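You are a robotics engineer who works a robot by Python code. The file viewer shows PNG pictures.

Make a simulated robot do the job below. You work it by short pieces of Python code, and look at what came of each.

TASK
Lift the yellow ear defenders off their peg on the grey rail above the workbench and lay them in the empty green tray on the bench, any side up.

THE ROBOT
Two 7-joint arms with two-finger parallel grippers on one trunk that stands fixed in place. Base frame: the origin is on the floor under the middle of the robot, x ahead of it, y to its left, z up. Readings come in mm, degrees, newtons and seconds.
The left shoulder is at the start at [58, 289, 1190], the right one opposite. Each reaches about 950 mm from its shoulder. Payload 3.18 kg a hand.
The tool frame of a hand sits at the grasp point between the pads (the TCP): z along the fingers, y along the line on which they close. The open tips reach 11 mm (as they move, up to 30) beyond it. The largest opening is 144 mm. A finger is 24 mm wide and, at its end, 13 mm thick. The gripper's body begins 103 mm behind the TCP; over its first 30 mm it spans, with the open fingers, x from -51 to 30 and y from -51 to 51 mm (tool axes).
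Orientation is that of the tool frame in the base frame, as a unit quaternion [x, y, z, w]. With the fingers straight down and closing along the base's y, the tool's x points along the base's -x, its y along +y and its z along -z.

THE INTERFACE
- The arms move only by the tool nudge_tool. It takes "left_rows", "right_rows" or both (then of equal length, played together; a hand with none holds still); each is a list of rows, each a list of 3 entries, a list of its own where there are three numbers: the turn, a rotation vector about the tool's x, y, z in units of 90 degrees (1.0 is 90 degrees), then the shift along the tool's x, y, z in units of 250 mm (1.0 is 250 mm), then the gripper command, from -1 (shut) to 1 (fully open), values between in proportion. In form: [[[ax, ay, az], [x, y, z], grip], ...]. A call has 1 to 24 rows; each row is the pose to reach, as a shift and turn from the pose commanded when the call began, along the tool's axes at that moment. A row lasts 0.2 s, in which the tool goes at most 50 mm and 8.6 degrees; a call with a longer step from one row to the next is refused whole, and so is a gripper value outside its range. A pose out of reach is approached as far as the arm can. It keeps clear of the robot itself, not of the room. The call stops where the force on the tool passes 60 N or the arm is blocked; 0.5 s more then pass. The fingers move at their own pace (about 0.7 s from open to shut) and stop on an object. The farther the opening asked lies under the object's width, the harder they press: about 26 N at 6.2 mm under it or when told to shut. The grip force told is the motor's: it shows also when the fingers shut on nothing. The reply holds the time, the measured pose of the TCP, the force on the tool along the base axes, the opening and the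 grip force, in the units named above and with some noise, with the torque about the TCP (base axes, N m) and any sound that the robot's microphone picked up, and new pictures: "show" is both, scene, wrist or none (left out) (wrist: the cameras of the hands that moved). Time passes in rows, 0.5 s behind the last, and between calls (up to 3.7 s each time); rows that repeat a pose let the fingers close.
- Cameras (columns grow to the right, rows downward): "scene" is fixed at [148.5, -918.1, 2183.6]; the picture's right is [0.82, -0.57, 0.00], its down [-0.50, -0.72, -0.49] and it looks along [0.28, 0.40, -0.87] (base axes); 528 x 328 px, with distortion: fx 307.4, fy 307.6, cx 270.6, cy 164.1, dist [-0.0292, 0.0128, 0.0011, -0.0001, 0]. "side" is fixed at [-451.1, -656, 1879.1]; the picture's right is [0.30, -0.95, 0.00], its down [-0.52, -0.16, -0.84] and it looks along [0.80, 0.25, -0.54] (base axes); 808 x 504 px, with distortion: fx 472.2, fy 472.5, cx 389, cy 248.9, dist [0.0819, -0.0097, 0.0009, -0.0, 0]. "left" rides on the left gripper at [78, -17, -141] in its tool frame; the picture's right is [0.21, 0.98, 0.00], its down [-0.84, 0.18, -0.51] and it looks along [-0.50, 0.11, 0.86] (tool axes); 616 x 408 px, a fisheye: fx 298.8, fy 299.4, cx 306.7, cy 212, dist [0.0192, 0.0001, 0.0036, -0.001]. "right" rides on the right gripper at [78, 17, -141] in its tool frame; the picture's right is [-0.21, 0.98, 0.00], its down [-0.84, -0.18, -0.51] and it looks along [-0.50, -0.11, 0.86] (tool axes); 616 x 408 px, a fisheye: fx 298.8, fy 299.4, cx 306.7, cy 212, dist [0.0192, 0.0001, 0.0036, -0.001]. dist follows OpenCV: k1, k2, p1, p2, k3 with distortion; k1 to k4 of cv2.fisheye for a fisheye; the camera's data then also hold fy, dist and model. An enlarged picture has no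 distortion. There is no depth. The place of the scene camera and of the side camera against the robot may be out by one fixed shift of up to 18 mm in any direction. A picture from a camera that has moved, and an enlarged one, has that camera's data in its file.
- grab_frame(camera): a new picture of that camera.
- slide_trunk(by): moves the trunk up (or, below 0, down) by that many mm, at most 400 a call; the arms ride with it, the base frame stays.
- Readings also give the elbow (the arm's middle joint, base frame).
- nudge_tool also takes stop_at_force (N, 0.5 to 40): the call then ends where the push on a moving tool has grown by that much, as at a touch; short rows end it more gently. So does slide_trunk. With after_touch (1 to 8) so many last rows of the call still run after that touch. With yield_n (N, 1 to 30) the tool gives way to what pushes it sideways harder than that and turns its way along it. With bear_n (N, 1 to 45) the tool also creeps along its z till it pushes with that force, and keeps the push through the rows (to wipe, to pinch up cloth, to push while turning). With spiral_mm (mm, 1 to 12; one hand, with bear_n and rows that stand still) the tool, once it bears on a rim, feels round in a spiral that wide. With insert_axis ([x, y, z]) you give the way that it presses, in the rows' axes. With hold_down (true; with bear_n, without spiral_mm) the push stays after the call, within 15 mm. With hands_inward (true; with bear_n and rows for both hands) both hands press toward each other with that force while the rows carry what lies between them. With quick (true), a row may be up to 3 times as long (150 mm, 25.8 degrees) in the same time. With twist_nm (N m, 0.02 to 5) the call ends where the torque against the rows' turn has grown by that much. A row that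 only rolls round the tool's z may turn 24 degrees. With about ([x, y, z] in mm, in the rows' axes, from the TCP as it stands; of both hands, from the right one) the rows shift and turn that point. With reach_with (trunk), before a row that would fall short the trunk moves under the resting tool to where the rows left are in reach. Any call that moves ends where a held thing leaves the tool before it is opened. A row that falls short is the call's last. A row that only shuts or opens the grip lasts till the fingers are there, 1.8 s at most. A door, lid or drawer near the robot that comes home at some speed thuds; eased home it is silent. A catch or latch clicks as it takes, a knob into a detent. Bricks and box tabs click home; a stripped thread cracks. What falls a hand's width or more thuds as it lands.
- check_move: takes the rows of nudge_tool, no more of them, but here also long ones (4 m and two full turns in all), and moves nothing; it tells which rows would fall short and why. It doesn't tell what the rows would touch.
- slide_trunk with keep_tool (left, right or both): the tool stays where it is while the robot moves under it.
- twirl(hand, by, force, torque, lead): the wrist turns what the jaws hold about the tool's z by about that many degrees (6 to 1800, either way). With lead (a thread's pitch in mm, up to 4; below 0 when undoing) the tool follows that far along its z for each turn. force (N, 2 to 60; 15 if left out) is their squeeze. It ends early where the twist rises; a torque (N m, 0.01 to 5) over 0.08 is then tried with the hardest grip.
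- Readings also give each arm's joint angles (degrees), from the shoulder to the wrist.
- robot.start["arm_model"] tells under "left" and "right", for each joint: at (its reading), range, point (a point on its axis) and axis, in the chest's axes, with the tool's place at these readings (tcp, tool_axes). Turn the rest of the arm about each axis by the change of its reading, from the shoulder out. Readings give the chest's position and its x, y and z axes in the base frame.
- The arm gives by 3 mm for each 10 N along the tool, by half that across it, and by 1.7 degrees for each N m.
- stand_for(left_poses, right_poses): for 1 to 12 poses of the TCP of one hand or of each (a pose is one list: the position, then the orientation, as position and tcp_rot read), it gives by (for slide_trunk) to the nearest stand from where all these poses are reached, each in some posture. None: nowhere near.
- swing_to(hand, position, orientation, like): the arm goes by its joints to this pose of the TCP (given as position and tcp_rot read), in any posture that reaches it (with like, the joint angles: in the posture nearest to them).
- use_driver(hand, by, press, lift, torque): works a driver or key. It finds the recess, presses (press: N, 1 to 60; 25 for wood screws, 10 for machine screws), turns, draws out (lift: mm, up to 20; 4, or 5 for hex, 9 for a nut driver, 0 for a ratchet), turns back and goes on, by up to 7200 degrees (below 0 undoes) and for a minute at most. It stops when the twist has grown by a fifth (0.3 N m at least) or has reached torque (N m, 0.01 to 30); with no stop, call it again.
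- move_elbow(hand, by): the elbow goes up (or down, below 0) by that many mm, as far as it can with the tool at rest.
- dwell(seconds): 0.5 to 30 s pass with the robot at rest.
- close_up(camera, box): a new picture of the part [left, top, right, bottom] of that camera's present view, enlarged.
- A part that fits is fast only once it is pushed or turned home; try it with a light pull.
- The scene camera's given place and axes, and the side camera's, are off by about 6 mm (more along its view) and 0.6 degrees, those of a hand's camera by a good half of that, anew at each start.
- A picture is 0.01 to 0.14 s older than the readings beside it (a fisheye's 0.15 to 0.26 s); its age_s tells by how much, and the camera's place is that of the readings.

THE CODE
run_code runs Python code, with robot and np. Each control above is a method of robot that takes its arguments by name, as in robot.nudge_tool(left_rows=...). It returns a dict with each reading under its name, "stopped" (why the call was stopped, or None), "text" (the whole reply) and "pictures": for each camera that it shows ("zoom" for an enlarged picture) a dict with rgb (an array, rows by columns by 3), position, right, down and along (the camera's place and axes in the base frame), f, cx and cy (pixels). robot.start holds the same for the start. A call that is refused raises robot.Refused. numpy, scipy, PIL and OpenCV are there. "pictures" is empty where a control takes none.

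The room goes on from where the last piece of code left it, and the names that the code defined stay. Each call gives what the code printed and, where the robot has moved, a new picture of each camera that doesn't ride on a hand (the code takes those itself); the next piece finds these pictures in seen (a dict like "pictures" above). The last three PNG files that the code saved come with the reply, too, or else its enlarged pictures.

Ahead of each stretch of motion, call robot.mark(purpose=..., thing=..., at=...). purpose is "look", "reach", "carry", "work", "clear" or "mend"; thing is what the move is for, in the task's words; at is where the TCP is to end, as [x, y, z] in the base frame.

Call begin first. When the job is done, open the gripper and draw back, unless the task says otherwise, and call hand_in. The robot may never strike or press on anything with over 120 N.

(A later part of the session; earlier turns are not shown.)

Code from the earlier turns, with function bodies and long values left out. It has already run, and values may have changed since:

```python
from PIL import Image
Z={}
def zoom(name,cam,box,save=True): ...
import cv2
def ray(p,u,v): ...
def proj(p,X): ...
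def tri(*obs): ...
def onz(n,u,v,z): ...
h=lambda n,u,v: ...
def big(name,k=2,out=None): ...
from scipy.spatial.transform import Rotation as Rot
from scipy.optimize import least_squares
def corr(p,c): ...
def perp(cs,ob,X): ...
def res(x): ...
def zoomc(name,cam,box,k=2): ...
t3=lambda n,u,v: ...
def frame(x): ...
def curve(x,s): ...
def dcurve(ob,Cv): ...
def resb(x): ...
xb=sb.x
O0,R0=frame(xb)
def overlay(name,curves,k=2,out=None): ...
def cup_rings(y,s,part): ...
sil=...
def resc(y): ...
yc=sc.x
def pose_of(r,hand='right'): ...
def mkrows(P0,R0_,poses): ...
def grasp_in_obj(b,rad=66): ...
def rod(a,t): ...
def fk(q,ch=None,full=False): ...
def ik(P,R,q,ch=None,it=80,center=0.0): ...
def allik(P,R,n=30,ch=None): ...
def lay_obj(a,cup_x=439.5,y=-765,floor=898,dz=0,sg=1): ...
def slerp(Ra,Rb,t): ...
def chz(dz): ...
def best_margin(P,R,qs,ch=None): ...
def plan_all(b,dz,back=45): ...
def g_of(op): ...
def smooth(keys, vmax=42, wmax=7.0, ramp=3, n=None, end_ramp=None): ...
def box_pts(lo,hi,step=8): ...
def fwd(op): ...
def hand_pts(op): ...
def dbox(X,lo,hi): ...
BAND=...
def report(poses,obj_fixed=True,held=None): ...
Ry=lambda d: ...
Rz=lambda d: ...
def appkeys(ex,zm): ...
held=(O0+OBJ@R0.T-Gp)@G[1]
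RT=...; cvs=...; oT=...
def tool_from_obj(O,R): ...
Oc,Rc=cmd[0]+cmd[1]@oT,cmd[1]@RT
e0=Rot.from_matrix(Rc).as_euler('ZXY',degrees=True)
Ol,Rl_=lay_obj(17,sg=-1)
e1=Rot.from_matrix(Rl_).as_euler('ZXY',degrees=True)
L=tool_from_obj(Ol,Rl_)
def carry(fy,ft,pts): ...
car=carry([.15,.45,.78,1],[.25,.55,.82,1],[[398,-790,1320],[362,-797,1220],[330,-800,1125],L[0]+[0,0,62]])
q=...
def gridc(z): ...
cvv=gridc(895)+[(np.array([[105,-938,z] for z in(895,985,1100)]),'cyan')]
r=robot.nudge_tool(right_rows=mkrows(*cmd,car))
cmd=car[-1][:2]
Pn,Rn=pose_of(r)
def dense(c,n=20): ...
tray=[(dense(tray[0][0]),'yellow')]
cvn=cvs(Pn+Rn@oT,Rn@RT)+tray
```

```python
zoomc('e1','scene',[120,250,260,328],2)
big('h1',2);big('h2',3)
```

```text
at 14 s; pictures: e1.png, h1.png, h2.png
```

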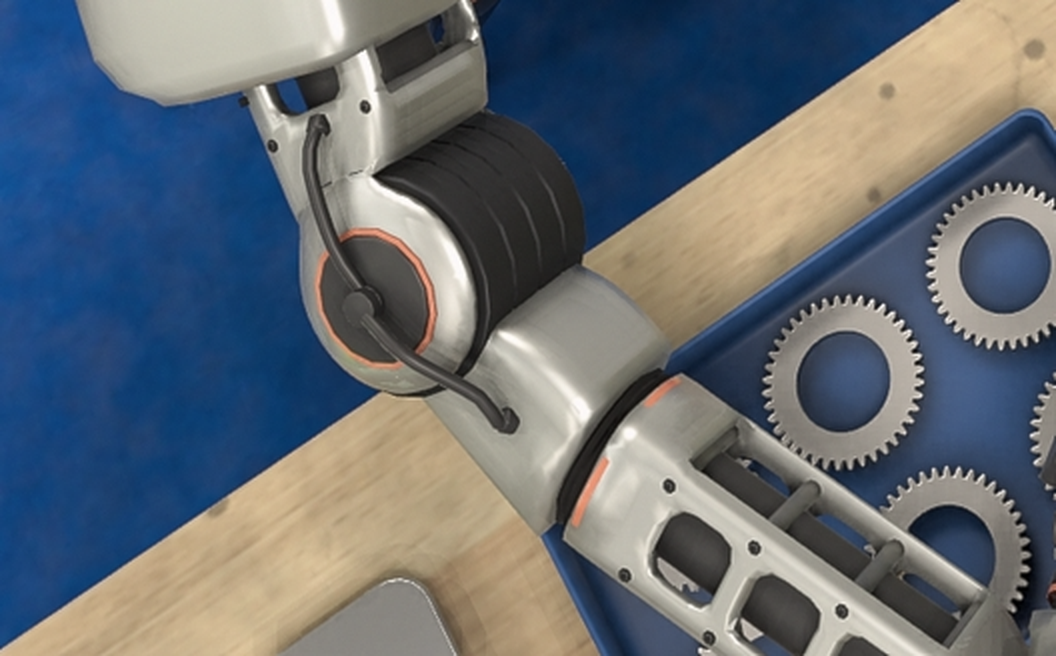

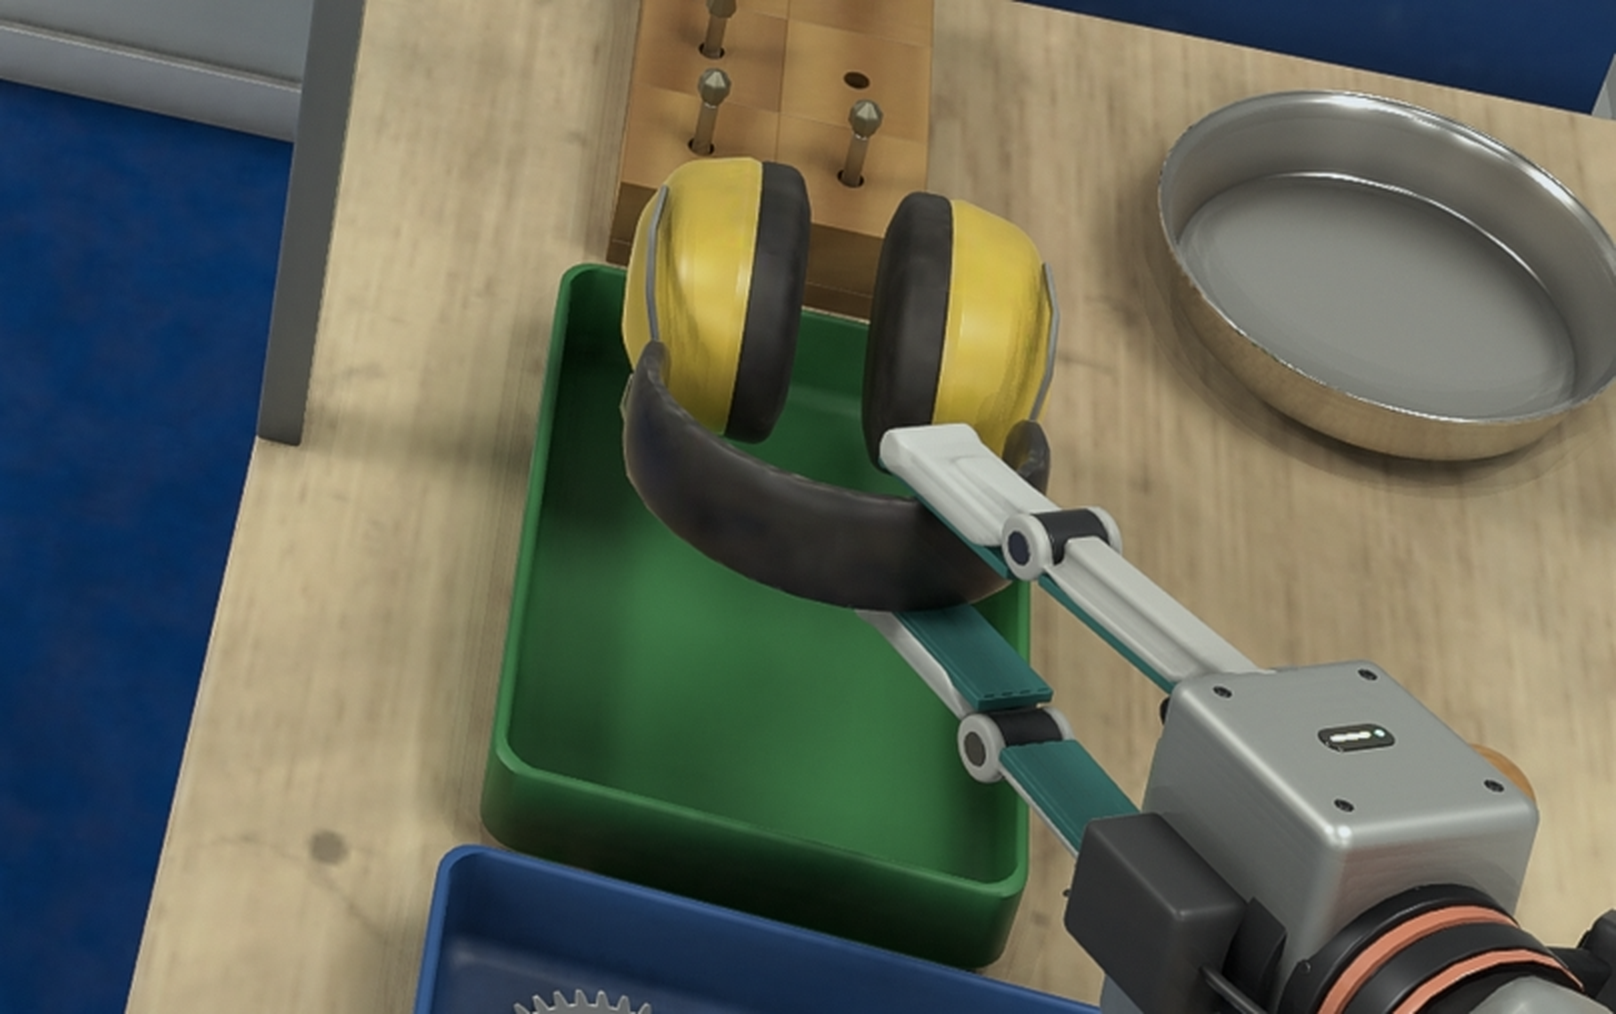

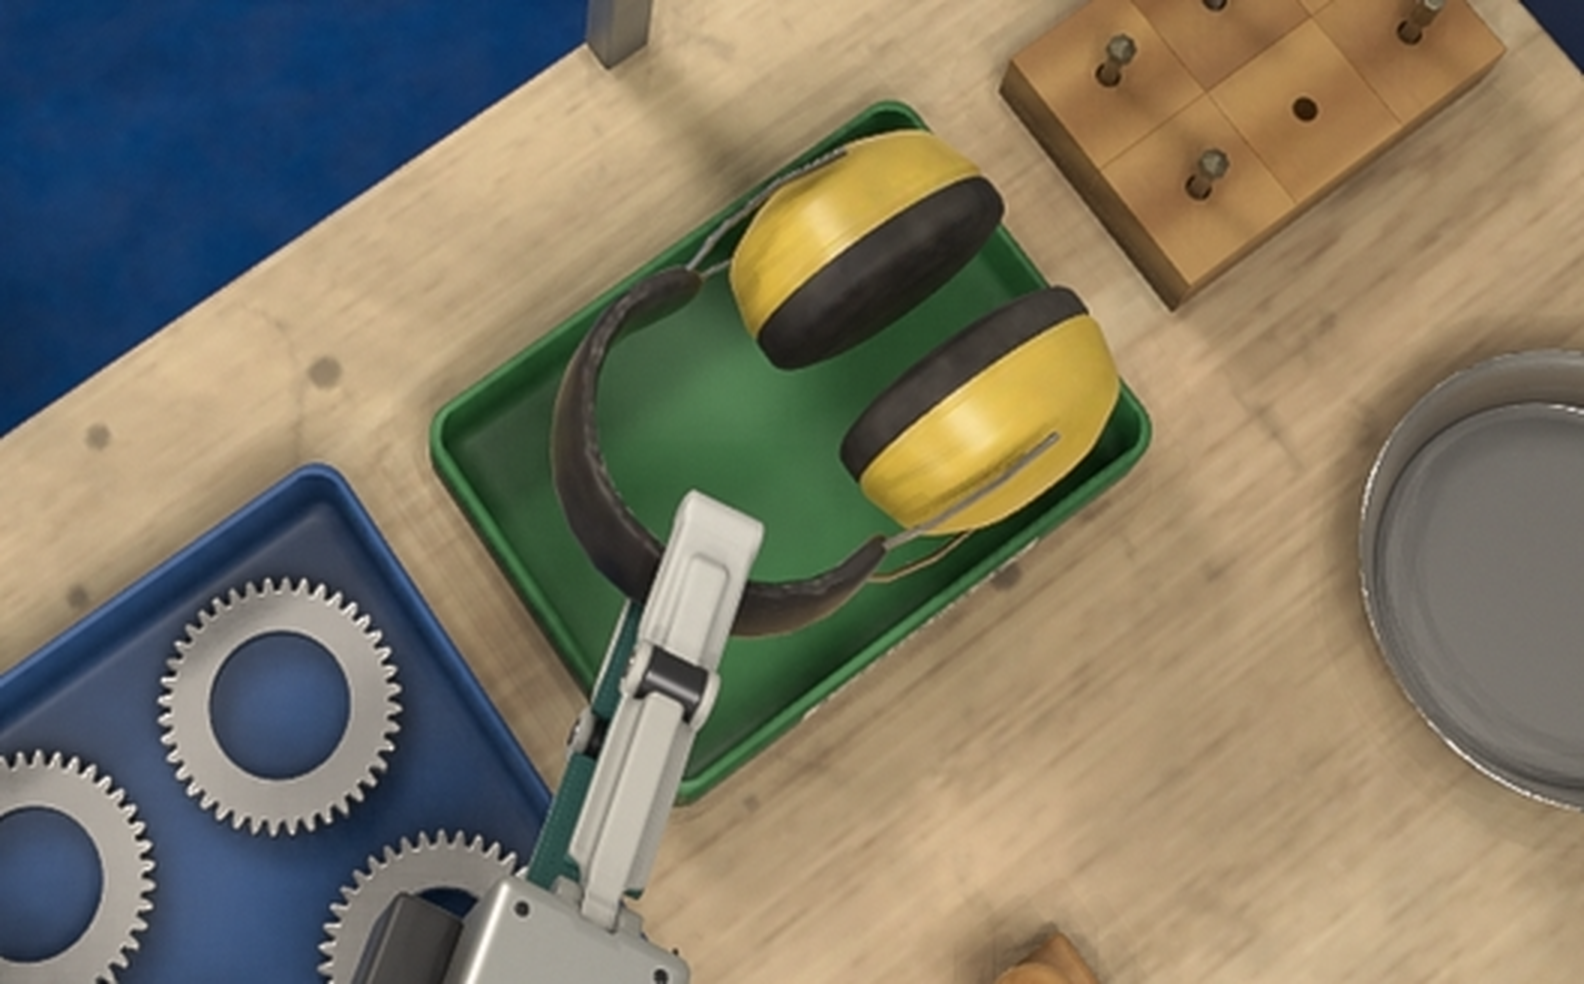

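```python
sil2={(1,'y'):[h('h1',*q) for q in [(755,158),(710,158),(680,170),(650,205),(628,265),(623,320),(715,430)]]+[t3('h2',*q) for q in [(975,172),(925,133),(880,134),(760,205),(733,255),(738,300),(755,338)]],
(1,'k'):[h('h1',*q) for q in [(780,163),(803,178),(810,230),(802,320),(785,400),(765,440),(740,440)]]+[t3('h2',*q) for q in [(995,185),(1003,212),(965,270),(900,323),(830,360),(785,369),(765,355)]],
(-1,'y'):[h('h1',*q) for q in [(960,200),(1000,217),(1030,240),(1050,400)]]+[t3('h2',*q) for q in [(1095,320),(1117,365),(1112,410),(1075,465),(1020,510),(965,532),(900,525),(868,495)]],
(-1,'k'):[h('h1',*q) for q in [(925,192),(900,205),(880,250),(866,340),(862,410),(872,458)]]+[t3('h2',*q) for q in [(1075,292),(1050,286),(990,312),(920,358),(865,410),(841,447),(848,472)]]}
eM=[h('h1',*q) for q in [(665,385),(700,425),(760,460),(830,485),(890,496)]]+[t3('h2',*q) for q in [(640,285),(605,325),(592,390),(598,455),(625,512),(655,545),(770,588),(830,580)]]
eP=[h('h1',*q) for q in [(626,450),(650,510),(700,555),(780,592),(860,608),(930,608),(990,590)]]+[t3('h2',*q) for q in [(552,430),(560,500),(590,560),(630,595),(760,635),(820,622)]]
wires=[((1,-1),[h('h1',666,188),t3('h2',843,153)]),((-1,-1),[h('h1',1046,266),t3('h2',1057,437)])]
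def silres(S,O,R,y):
    r=[]
    for (s,part),obs in S.items():
        P=O+np.vstack(cup_rings(y,s,part))@R.T
        for n in sorted(set(o[0] for o in obs)):
            uv=proj(Z[n],P);H=uv[cv2.convexHull(uv.astype(np.float32),returnPoints=False).ravel()]
            b=np.roll(H,-1,0)-H;nn=np.c_[b[:,1],-b[:,0]];nn/=np.linalg.norm(nn,axis=1)[:,None]+1e-9
            if ((uv.mean(0)-H)*nn).sum(1).mean()>0:nn=-nn
            sc=np.linalg.norm(P.mean(0)-Z[n]['position'])/Z[n]['f']*(.45 if n=='r1' else 1)
            r+=[((np.array(o[1:])-H)*nn).sum(1).max()*sc*(.5 if n[0]=='r' else 1) for o in obs if o[0]==n]
    return r
def res2(x):
    xx=np.r_[x[:6],xb[6:9]];O,R=frame(xx);y=x[6:17]
    r=silres(sil2,O,R,y)+silres(sil,O0,R0,y)
    r+=[dcurve(o,curve(xx,1))*.7 for o in eP]+[dcurve(o,curve(xx,-1))*.7 for o in eM]
    for (sc_,st),obs in wires:
        X=O+R@[sc_*xb[9],st*xb[10],xb[11]]
        for ob in obs:
            o,d=ray(Z[ob[0]],ob[1],ob[2]);v=X-o;r+=list(v-d*(v@d))
    return np.array(r)
On,Rn_o=Pn+Rn@oT,Rn@RT;en=Rot.from_matrix(Rn_o).as_euler('ZXY',degrees=True)
s2=least_squares(res2,np.r_[On-[3,2,4],en+[0,0,.5],yc],loss='soft_l1',diff_step=1e-5)
print('model',On,en);print('fit',s2.x[:6],s2.x[6:],np.sqrt((s2.fun**2).mean()),np.abs(s2.fun).max())
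Of,Rf=frame(s2.x);yc2=s2.x[6:17];rings2=[q for s in(-1,1) for part in 'yk' for q in cup_rings(yc2,s,part)]
A=np.vstack(rings2);print(A.min(0),A.max(0))
OBJ2=np.vstack([BAND,A]);W=Of+OBJ2@Rf.T;print('world',W.min(0),W.max(0))
for s in(1,-1):
    W=Of+np.vstack(cup_rings(yc2,s,'y')+cup_rings(yc2,s,'k'))@Rf.T;print(s,W.min(0),W.max(0))
ku=tri(h('h1',1019,545),t3('h2',628,672));kl=tri(h('h1',974,747),t3('h2',574,735))
print(ku,kl,(ku[0]-Pn)@Rn,(kl[0]-Pn)@Rn)
ft=tri(h('h1',885,435),t3('h2',688,493));print(ft,(ft[0]-Pn)@Rn)
ft=tri(h('h1',968,425),t3('h2',762,523));print(ft,(ft[0]-Pn)@Rn)
def cvs(O,R): return [(O+q@R.T,'red') for q in rings2[::2]]+[(O+(curve(xb,1)-O0)@R0@R.T,'red'),(O+(curve(xb,-1)-O0)@R0@R.T,'cyan')]
overlay('h1',cvs(Of,Rf));overlay('h2',cvs(Of,Rf),3);overlay('r5',cvs(Of,Rf)+tray)
```

```text
model [ 359.13 -766.01 1027.92] [ 90.88 -72.62   1.01]
fit [ 356.59 -769.08 1020.75   93.07  -70.85    4.11] [ 28.18 -83.96   0.53  40.98  50.06  17.18  31.97  15.62   0.93   0.56   1.01] 0.5715279007606631 2.4600096588677887
[ -63.28  -41.21 -134.31] [ 63.28  41.21 -33.53]
world [ 298.93 -834.25  950.34] [ 485.74 -707.26 1055.23]
1 [ 386.66 -759.73  950.34] [ 485.74 -707.26 1035.12]
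-1 [ 386.06 -834.25  951.46] [ 485.   -782.61 1036.2 ]
(array([ 281.2, -810.8, 1079.6]), [1.3, 1.3]) (array([ 263.8, -810.3, 1019.2]), [0.8, 0.8]) [-10.96 -27.03 -33.82] [-10.84  35.81 -32.18]
(array([ 329.1, -777.8, 1058.8]), [0.2, 0.2]) [-10.56 -21.64  27.72]
(array([ 342.4, -798.8, 1056.7]), [1.1, 1.1]) [ 14.32 -23.52  27.52]
at 14 s; pictures: h1_o.png, h2_o.png, r5_o.png
```

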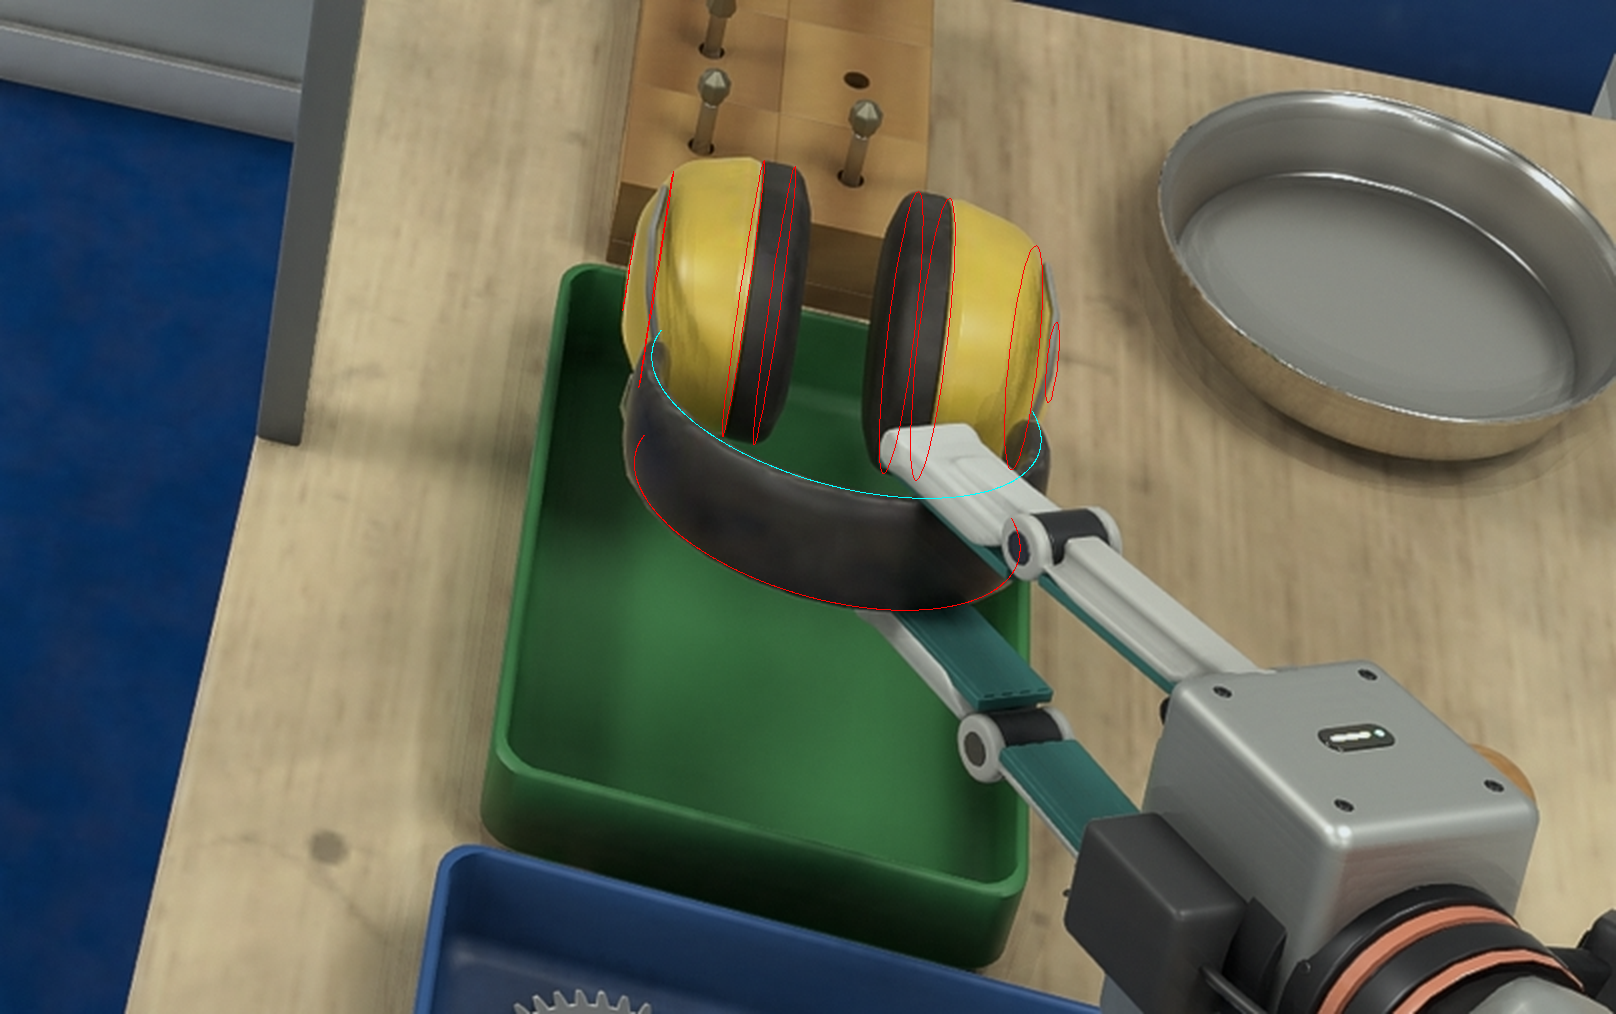

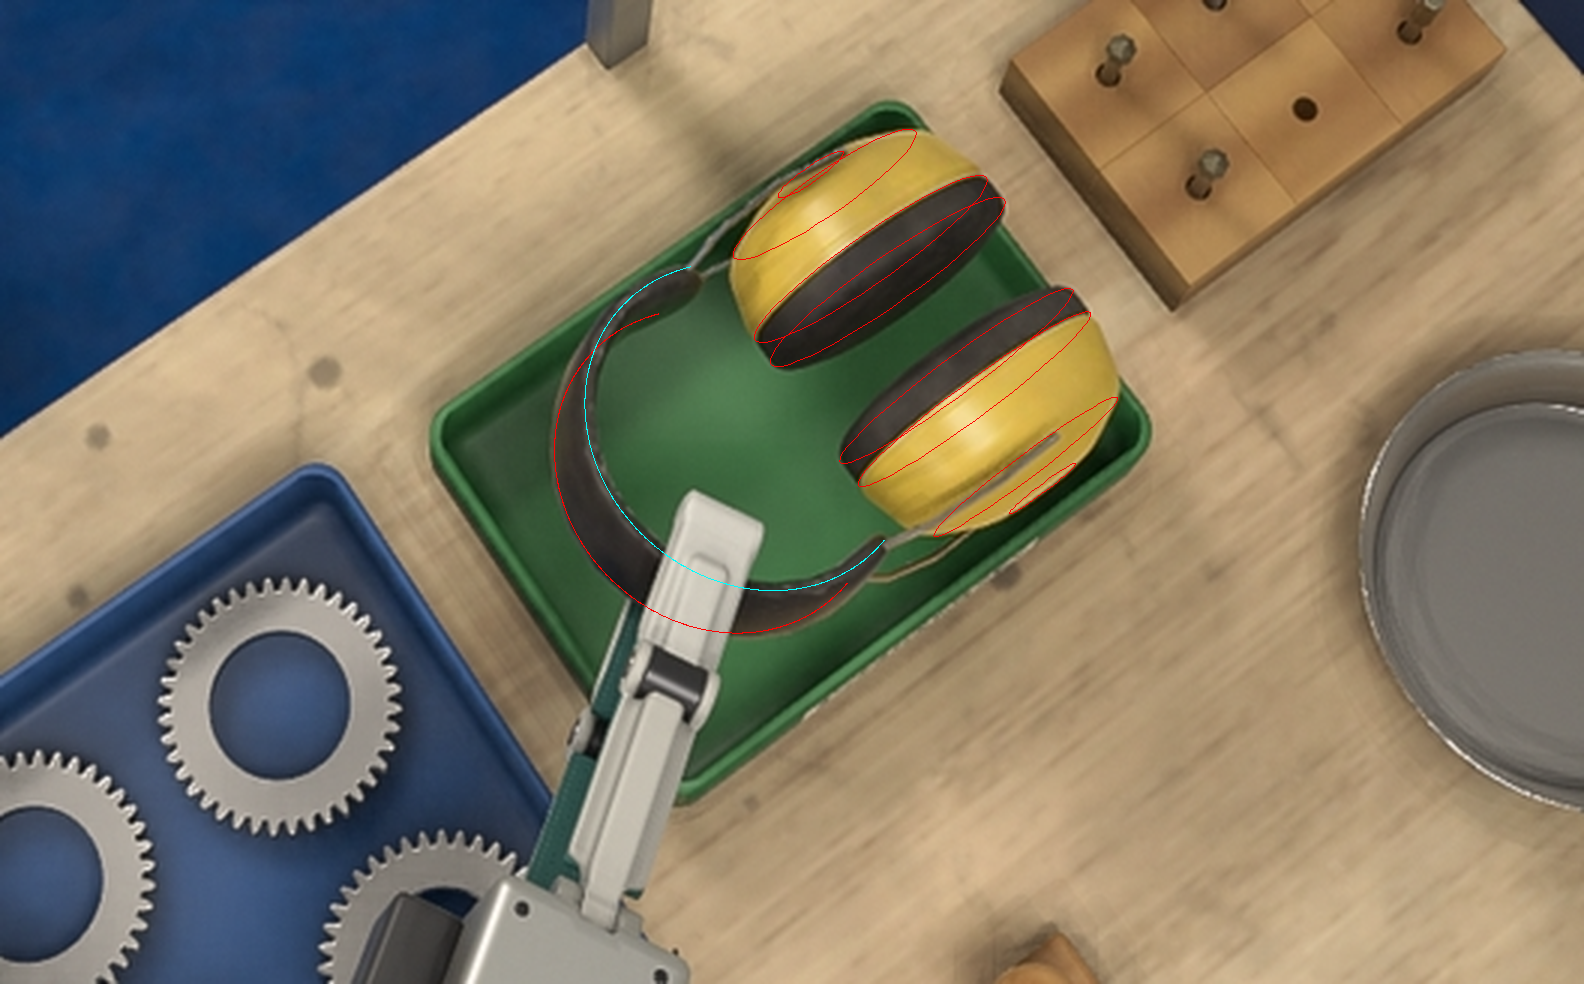

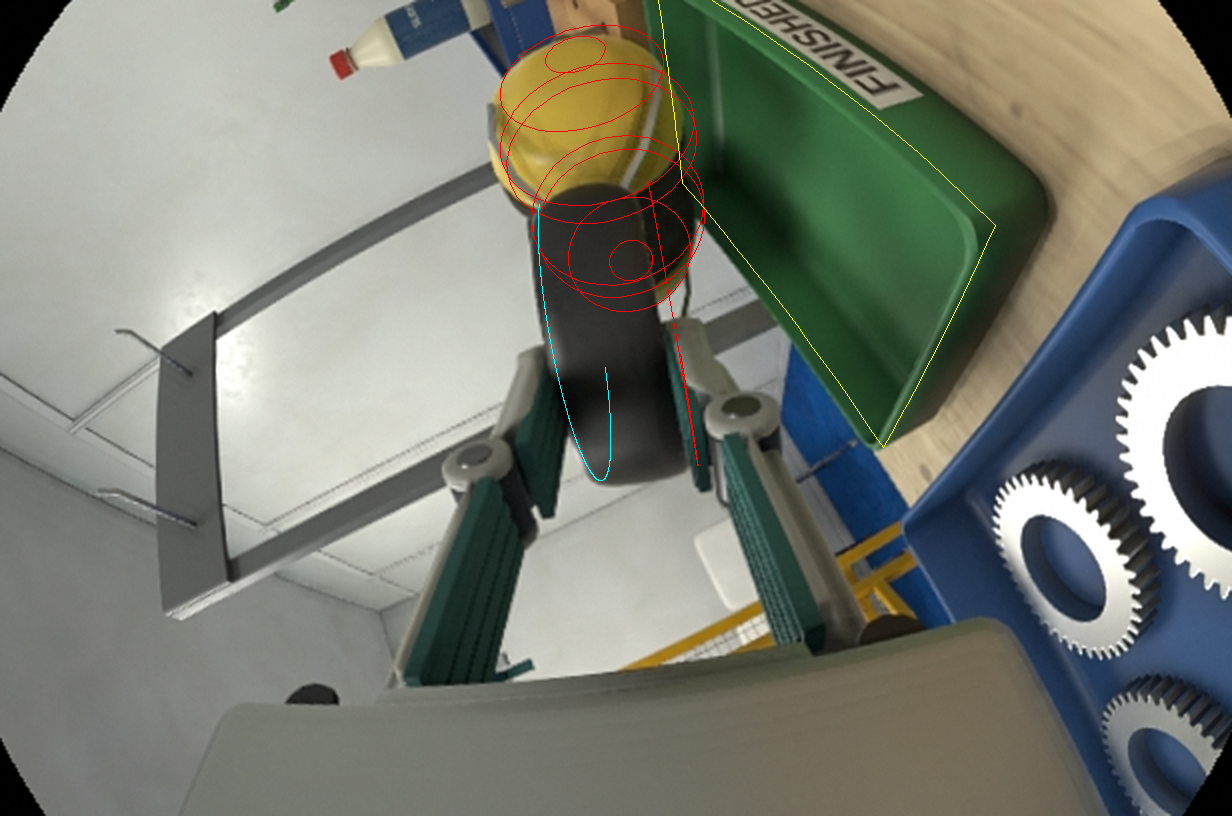

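```python
off=np.array([-.5,-1.2,-4.4])   # camera frame minus robot frame, here
RIM={'g-x':((285.5,-840.5,895),(289.5,-689,934)),'g-y':((285.5,-840.5,895),(495,-836.5,934)),'b+x':((247,-900,895),(253,-682,944)),'b-y':((-50,-902,895),(253,-890,944))}
def place(da,xmax=491.0,zfloor=898.3):
    # rigid move of hand+defenders from the present pose (camera frame)
    D=Ry(-da)
    cen=Of+Rf@[0,0,-84]
    W=cen+(Of+np.vstack(rings2)@Rf.T-cen)@D.T
    sh=np.array([xmax-W[:,0].max(),-764.9-(W[:,1].max()+W[:,1].min())/2,zfloor-W[:,2].min()])
    f=lambda X:cen+(X-cen)@D.T+sh
    return f(Pn+off),D@Rn,f(Of),D@Rf,D
for da in (0,3,4,5,6):
    Pc,Rc_,Oo,Ro,D=place(da)
    W=Oo+BAND@Ro.T
    print(da,'a',round(np.degrees(np.arcsin(Ro[2,2])),1),Pc,'band xmin',W[:,0].min().round(1),'top lower edge z',(Oo+Ro@[0,17.4,55])[2].round(1))
    for op in(33,42):
        X=Pc+hand_pts(op)@Rc_.T;print('     ',op,{k:round(dbox(X,*v),1) for k,v in RIM.items()},X[:,2].min().round(1))
    Pt=cmd[0]+(Pc-off-Pn);Rt=D@cmd[1]
    print('     ',robot.check_move(right_rows=mkrows(*cmd,[(Pt,Rt,-1),(Pt-Rt[:,2]*35,Rt,0),(Pt-Rt[:,2]*45+[0,0,120],Rt,0)]))['text'][:140])
print(fwd(33))
print(onz(*t3('h2',320,470),944),onz(*h('h1',462,850),944),onz(*t3('h2',320,470),940),onz(*h('h1',462,850),940))
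```

```text
0 a 19.1 [ 310.66 -797.15  987.06] band xmin 304.2 top lower edge z 970.3
      33 {'g-x': np.float64(19.8), 'g-y': np.float64(25.2), 'b+x': np.float64(18.5), 'b-y': np.float64(19.5)} 949.4
      42 {'g-x': np.float64(15.5), 'g-y': np.float64(21.8), 'b+x': np.float64(15.5), 'b-y': np.float64(19.5)} 945.1
      every row is in reach
3 a 16.1 [ 308.17 -797.15  979.79] band xmin 302.5 top lower edge z 962.7
      33 {'g-x': np.float64(11.4), 'g-y': np.float64(18.3), 'b+x': np.float64(8.8), 'b-y': np.float64(8.4)} 943.3
      42 {'g-x': np.float64(7.1), 'g-y': np.float64(15.9), 'b+x': np.float64(5.8), 'b-y': np.float64(8.4)} 939.0
      every row is in reach
4 a 15.1 [ 307.45 -797.15  977.36] band xmin 301.9 top lower edge z 960.2
      33 {'g-x': np.float64(8.7), 'g-y': np.float64(16.4), 'b+x': np.float64(5.4), 'b-y': np.float64(5.1)} 941.3
      42 {'g-x': np.float64(4.3), 'g-y': np.float64(14.5), 'b+x': np.float64(2.4), 'b-y': np.float64(5.1)} 936.9
      every row is in reach
5 a 14.1 [ 306.79 -797.15  974.98] band xmin 301.4 top lower edge z 957.7
      33 {'g-x': np.float64(5.9), 'g-y': np.float64(14.8), 'b+x': np.float64(2.0), 'b-y': np.float64(1.0)} 939.3
      42 {'g-x': np.float64(1.5), 'g-y': np.float64(13.6), 'b+x': np.float64(-0.9), 'b-y': np.float64(1.0)} 934.9
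      every row is in reach
6 a 13.1 [ 306.13 -797.15  972.57] band xmin 300.9 top lower edge z 955.2
      33 {'g-x': np.float64(3.2), 'g-y': np.float64(13.7), 'b+x': np.float64(-1.3), 'b-y': np.float64(-1.4)} 936.8
      42 {'g-x': np.float64(-0.9), 'g-y': np.float64(13.2), 'b+x': np.float64(-2.9), 'b-y': np.float64(-1.4)} 932.8
      every row is in reach
20.116328540081653
[ 249.2 -685.   944. ] [ 247.9 -685.1  944. ] [ 249.5 -684.2  940. ] [ 250.9 -685.2  940. ]
at 14 s; pictures: scene, side
```

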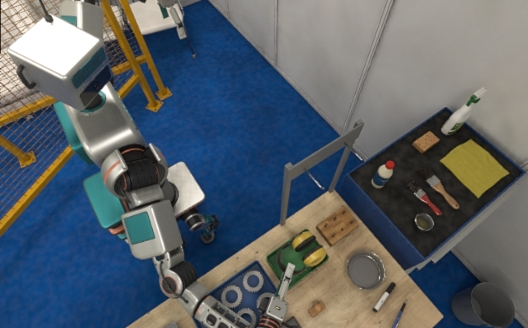

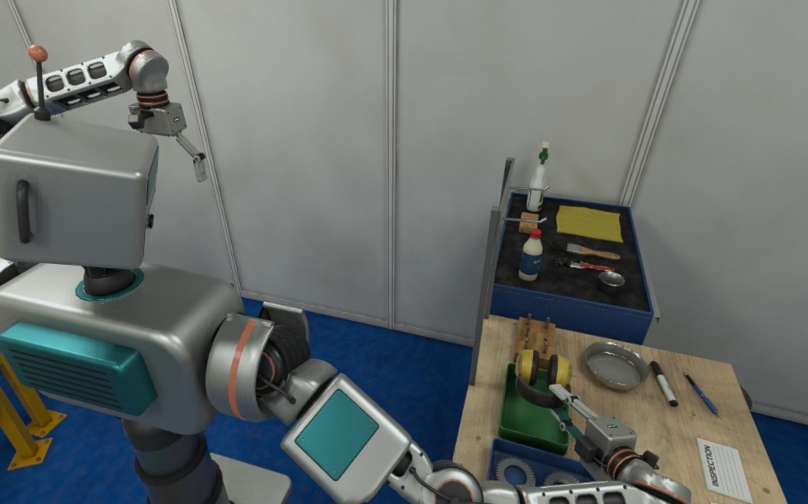

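```python
Pc,Rc_,Oo,Ro,D=place(2.5)
Pt=cmd[0]+(Pc-off-Pn);Rt=D@cmd[1];dP=Pt-cmd[0];print(Pt,dP)
ps=[]
for fz,fx in((.15,.25),(.35,.55),(.55,.8),(.72,.95),(.85,1),(.94,1),(1,1),(1.035,1)):
    ps.append((cmd[0]+dP*[fx,fx,fz],slerp(cmd[1],Rt,min(1,fz/.85)),-1))
robot.mark(purpose='carry',thing='yellow ear defenders',at=[float(v) for v in Pt])
r=robot.nudge_tool(right_rows=mkrows(*cmd,ps),stop_at_force=2.5);print(r['text'])
Pn2,Rn2=pose_of(r);print(Pn2-Pt,Rot.from_matrix(Rt.T@Rn2).as_rotvec(degrees=True))
Z['r6']=robot.grab_frame(camera='right')['pictures']['right'];big('r6')
zoomc('h3','side',[480,340,600,470],0);zoomc('h4','scene',[255,220,340,305],0)
overlay('h3',cvs(Oo,Ro)+tray);overlay('h4',cvs(Oo,Ro)+tray,3)
```

```text
[ 309.04 -795.09  983.66] [  3.15   5.85 -58.08]
t: 17.3
left_position: [445.1, 189.6, 1382.4]
left_tcp_rot: [-0.001, 1.0, -0.001, 0.0]
left_contact_force: [-0.2, -1.1, -0.6]
left_ft_torque: [0.01, -0.03, 0.04]
left_opening: 144.1
left_grasp_force: 0.1
left_joint angles: [143.2, 30.1, -105.1, 87.1, -94.4, 133.4, -172.1]
left_elbow: [256.1, 442.4, 1523.7]
right_position: [308.8, -795.8, 983.6]
right_tcp_rot: [0.658, -0.413, 0.258, -0.575]
right_contact_force: [0.5, -0.3, -1.4]
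right_ft_torque: [-0.04, 0.18, 0.0]
right_opening: 33.1
right_grasp_force: 25.2
right_joint angles: [159.8, 120.4, -129.3, 36.2, -96.6, 126.2, -47.6]
right_elbow: [11.1, -614.8, 1098.3]
right joints allow a turn about the tool's z of: [220.0, -120.0]
trunk travel left (down, up): [-341.0, 29.0]
chest position: [30.2, 0.3, 1263.3]
chest axes: [[1.0, 0.0, 0.0005], [0.0, 1.0, 0.0002], [-0.0005, -0.0002, 1.0]]
[-0.24 -0.71 -0.06] [ 0.24  0.1  -0.04]
at 17 s; pictures: scene, side, r6.png, h3_o.png, h4_o.png
```

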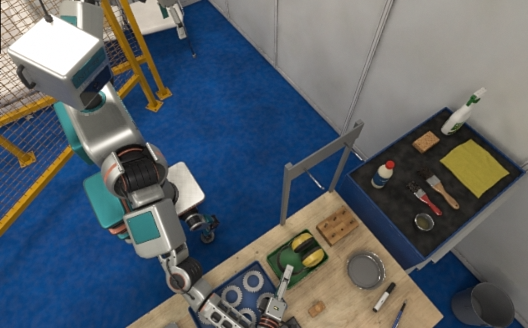

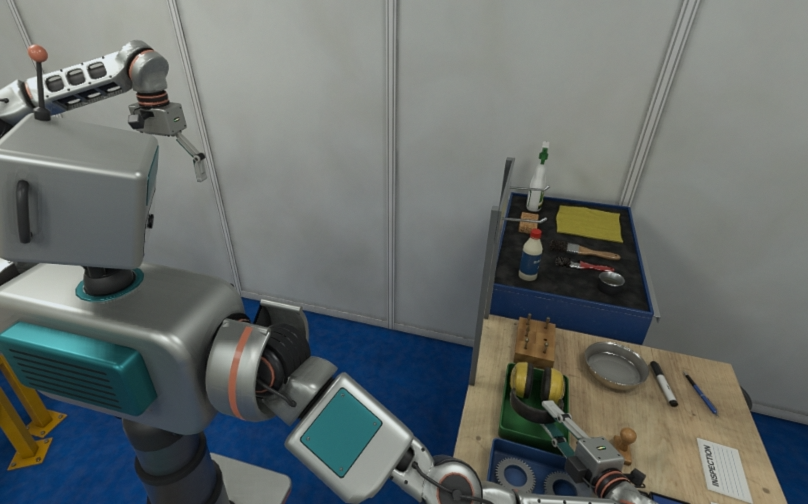

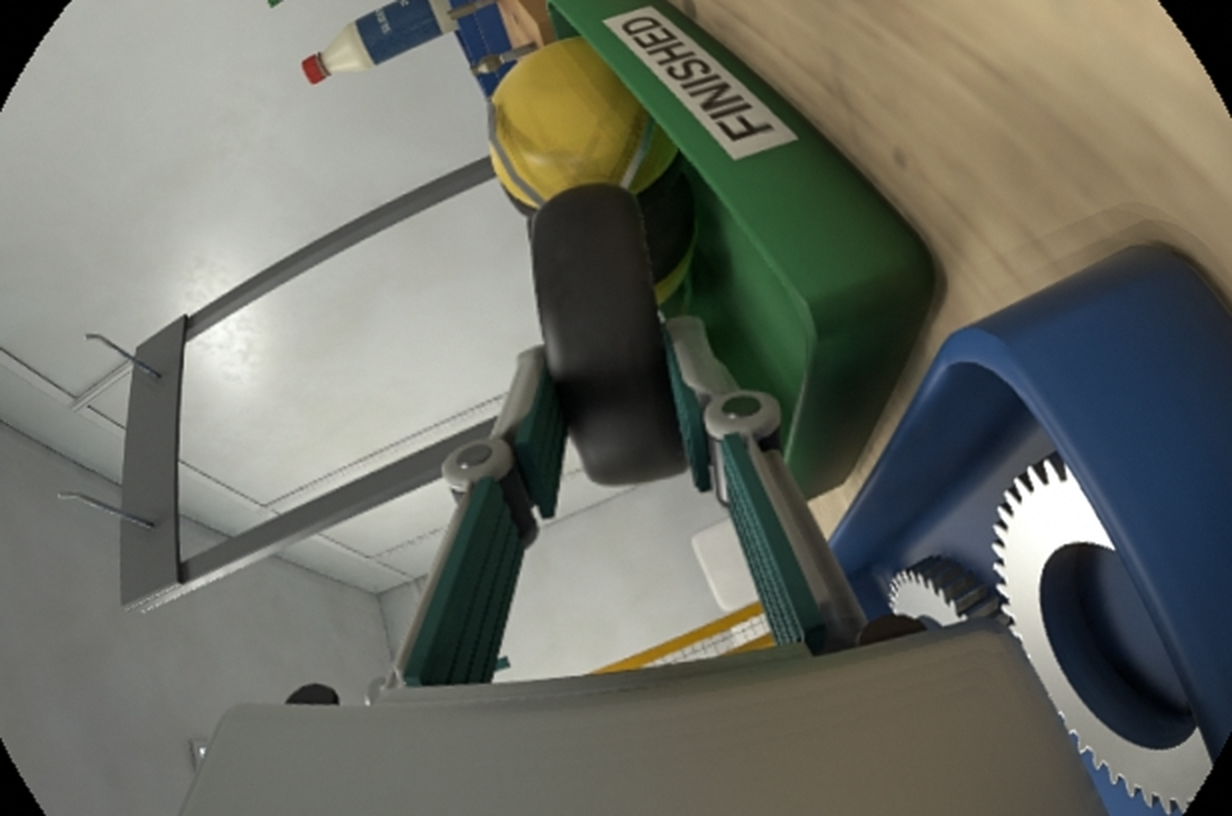

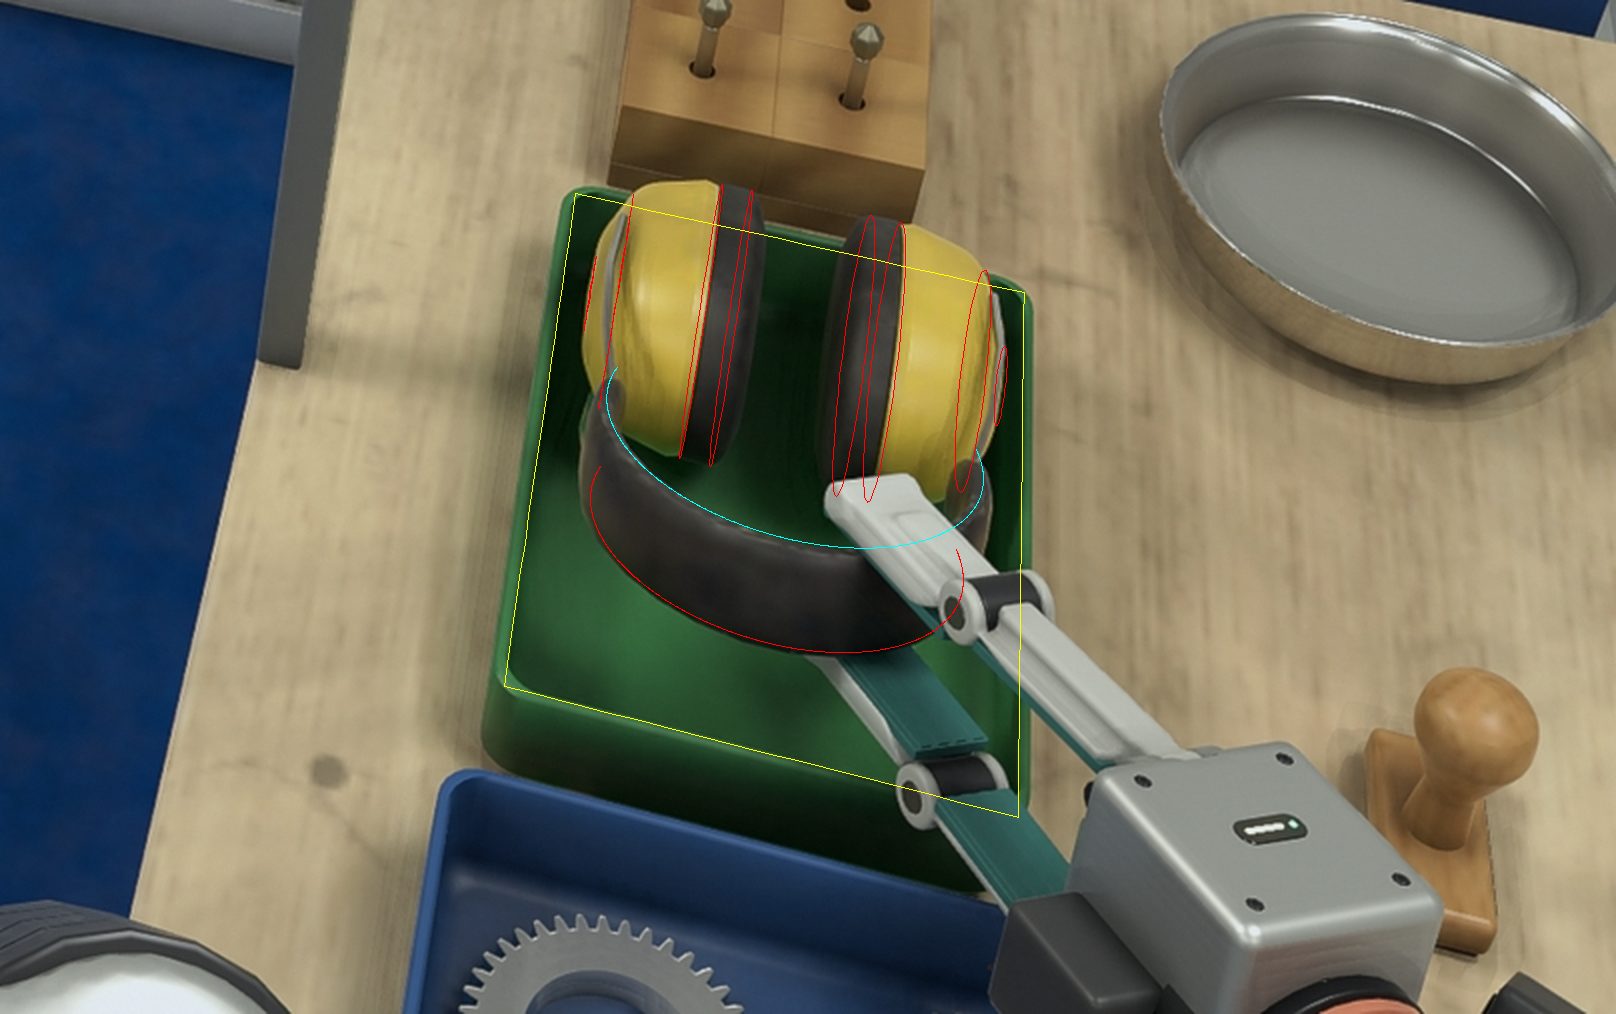

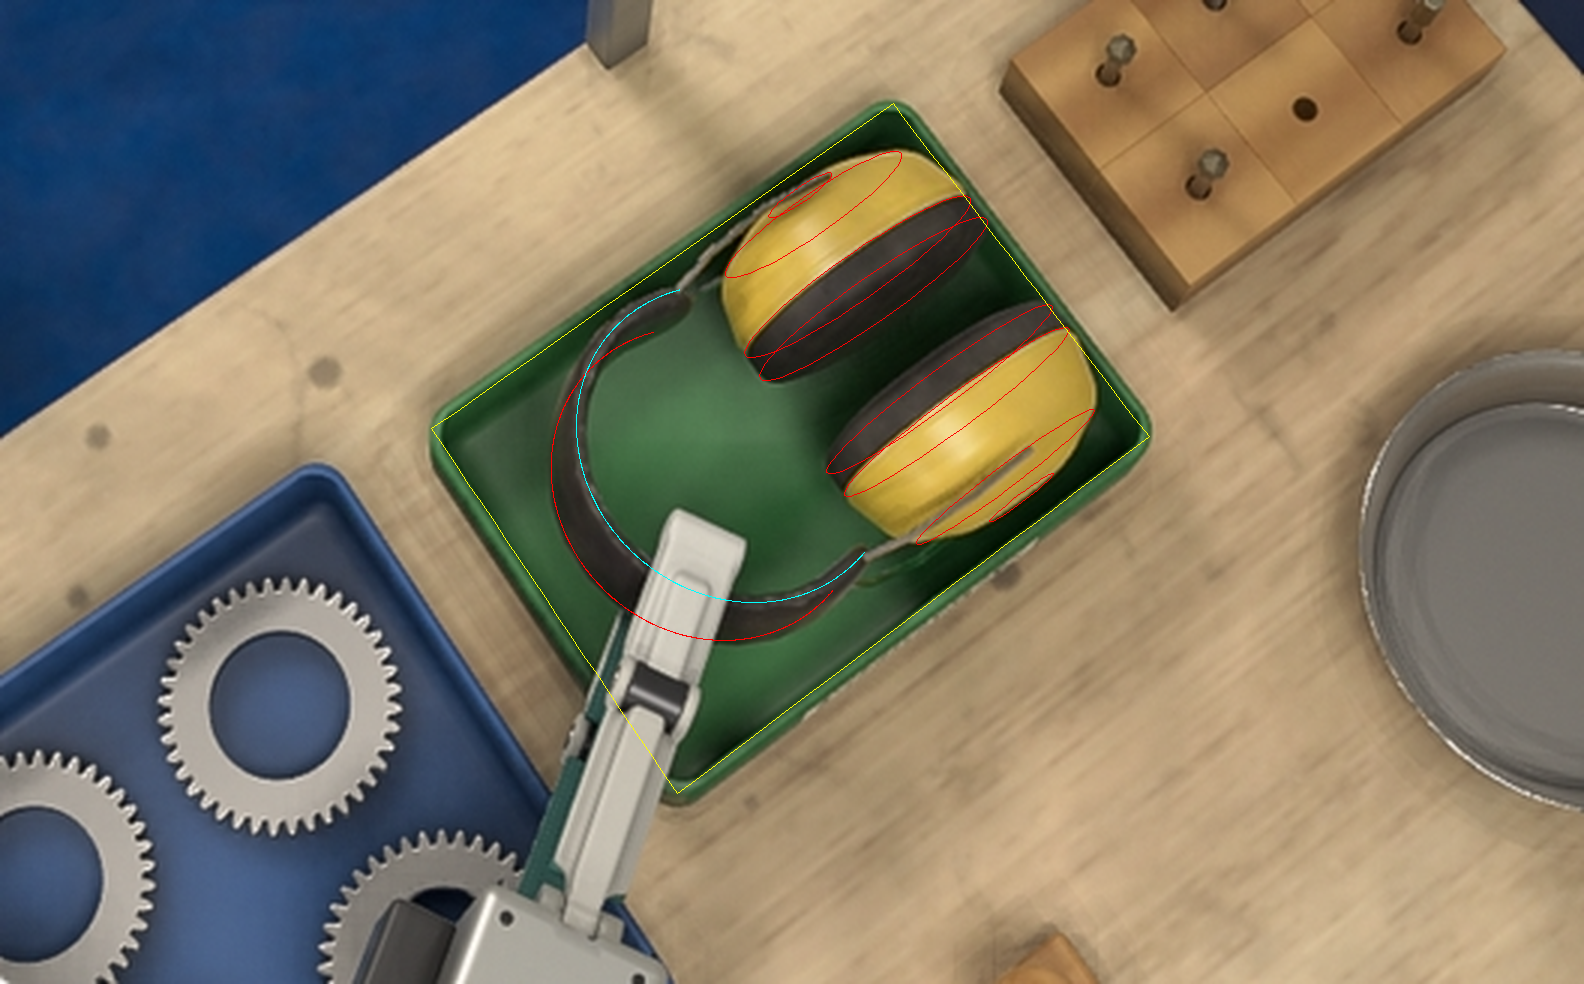

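```python
cmd=ps[-1][:2]
ps=[(cmd[0]+np.array(d),cmd[1],-1) for d in([.3,.2,-1.5],[.6,.4,-2.8],[.7,.5,-3.5])]
r=robot.nudge_tool(right_rows=mkrows(*cmd,ps),stop_at_force=2.5);print(r['text'],r['stopped'])
Pn2,Rn2=pose_of(r);print(Pn2-Pt,Rot.from_matrix(Rt.T@Rn2).as_rotvec(degrees=True))
Z['r7']=robot.grab_frame(camera='right')['pictures']['right'];big('r7')
zoomc('h3','side',[480,340,600,470],0);zoomc('h4','scene',[255,220,340,305],0)
overlay('h3',cvs(Oo,Ro)+tray);overlay('h4',cvs(Oo,Ro)+tray,3)
```

```text
t: 18.6
left_position: [445.0, 189.8, 1382.3]
left_tcp_rot: [-0.001, 1.0, -0.001, 0.0]
left_contact_force: [1.2, -0.3, 0.2]
left_ft_torque: [-0.02, 0.02, 0.02]
left_opening: 144.1
left_grasp_force: 0.1
left_joint angles: [143.2, 30.1, -105.1, 87.1, -94.4, 133.4, -172.1]
left_elbow: [256.1, 442.4, 1523.7]
right_position: [310.4, -794.2, 982.0]
right_tcp_rot: [0.655, -0.411, 0.26, -0.579]
right_contact_force: [0.5, -0.5, -0.4]
right_ft_torque: [0.05, -0.05, -0.03]
right_opening: 33.1
right_grasp_force: 25.6
right_joint angles: [160.4, 120.7, -129.8, 35.8, -96.3, 126.3, -48.2]
right_elbow: [14.5, -613.7, 1099.3]
right joints allow a turn about the tool's z of: [220.0, -120.0]
trunk travel left (down, up): [-342.0, 28.0]
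chest position: [30.1, 0.5, 1263.3]
chest axes: [[1.0, 0.0, 0.0005], [0.0, 1.0, 0.0], [-0.0005, 0.0, 1.0]]
stopped in row 3 (right hand): the force on the tool changed by as much as was asked; the commanded pose now lies on the row's line, as far along as the tool got stopped in row 3 (right hand): the force on the tool changed by as much as was asked; the commanded pose now lies on the row's line, as far along as the tool got
[ 1.36  0.89 -1.66] [ 0.89  0.02 -0.06]
at 19 s; pictures: scene, side, r7.png, h3_o.png, h4_o.png
```

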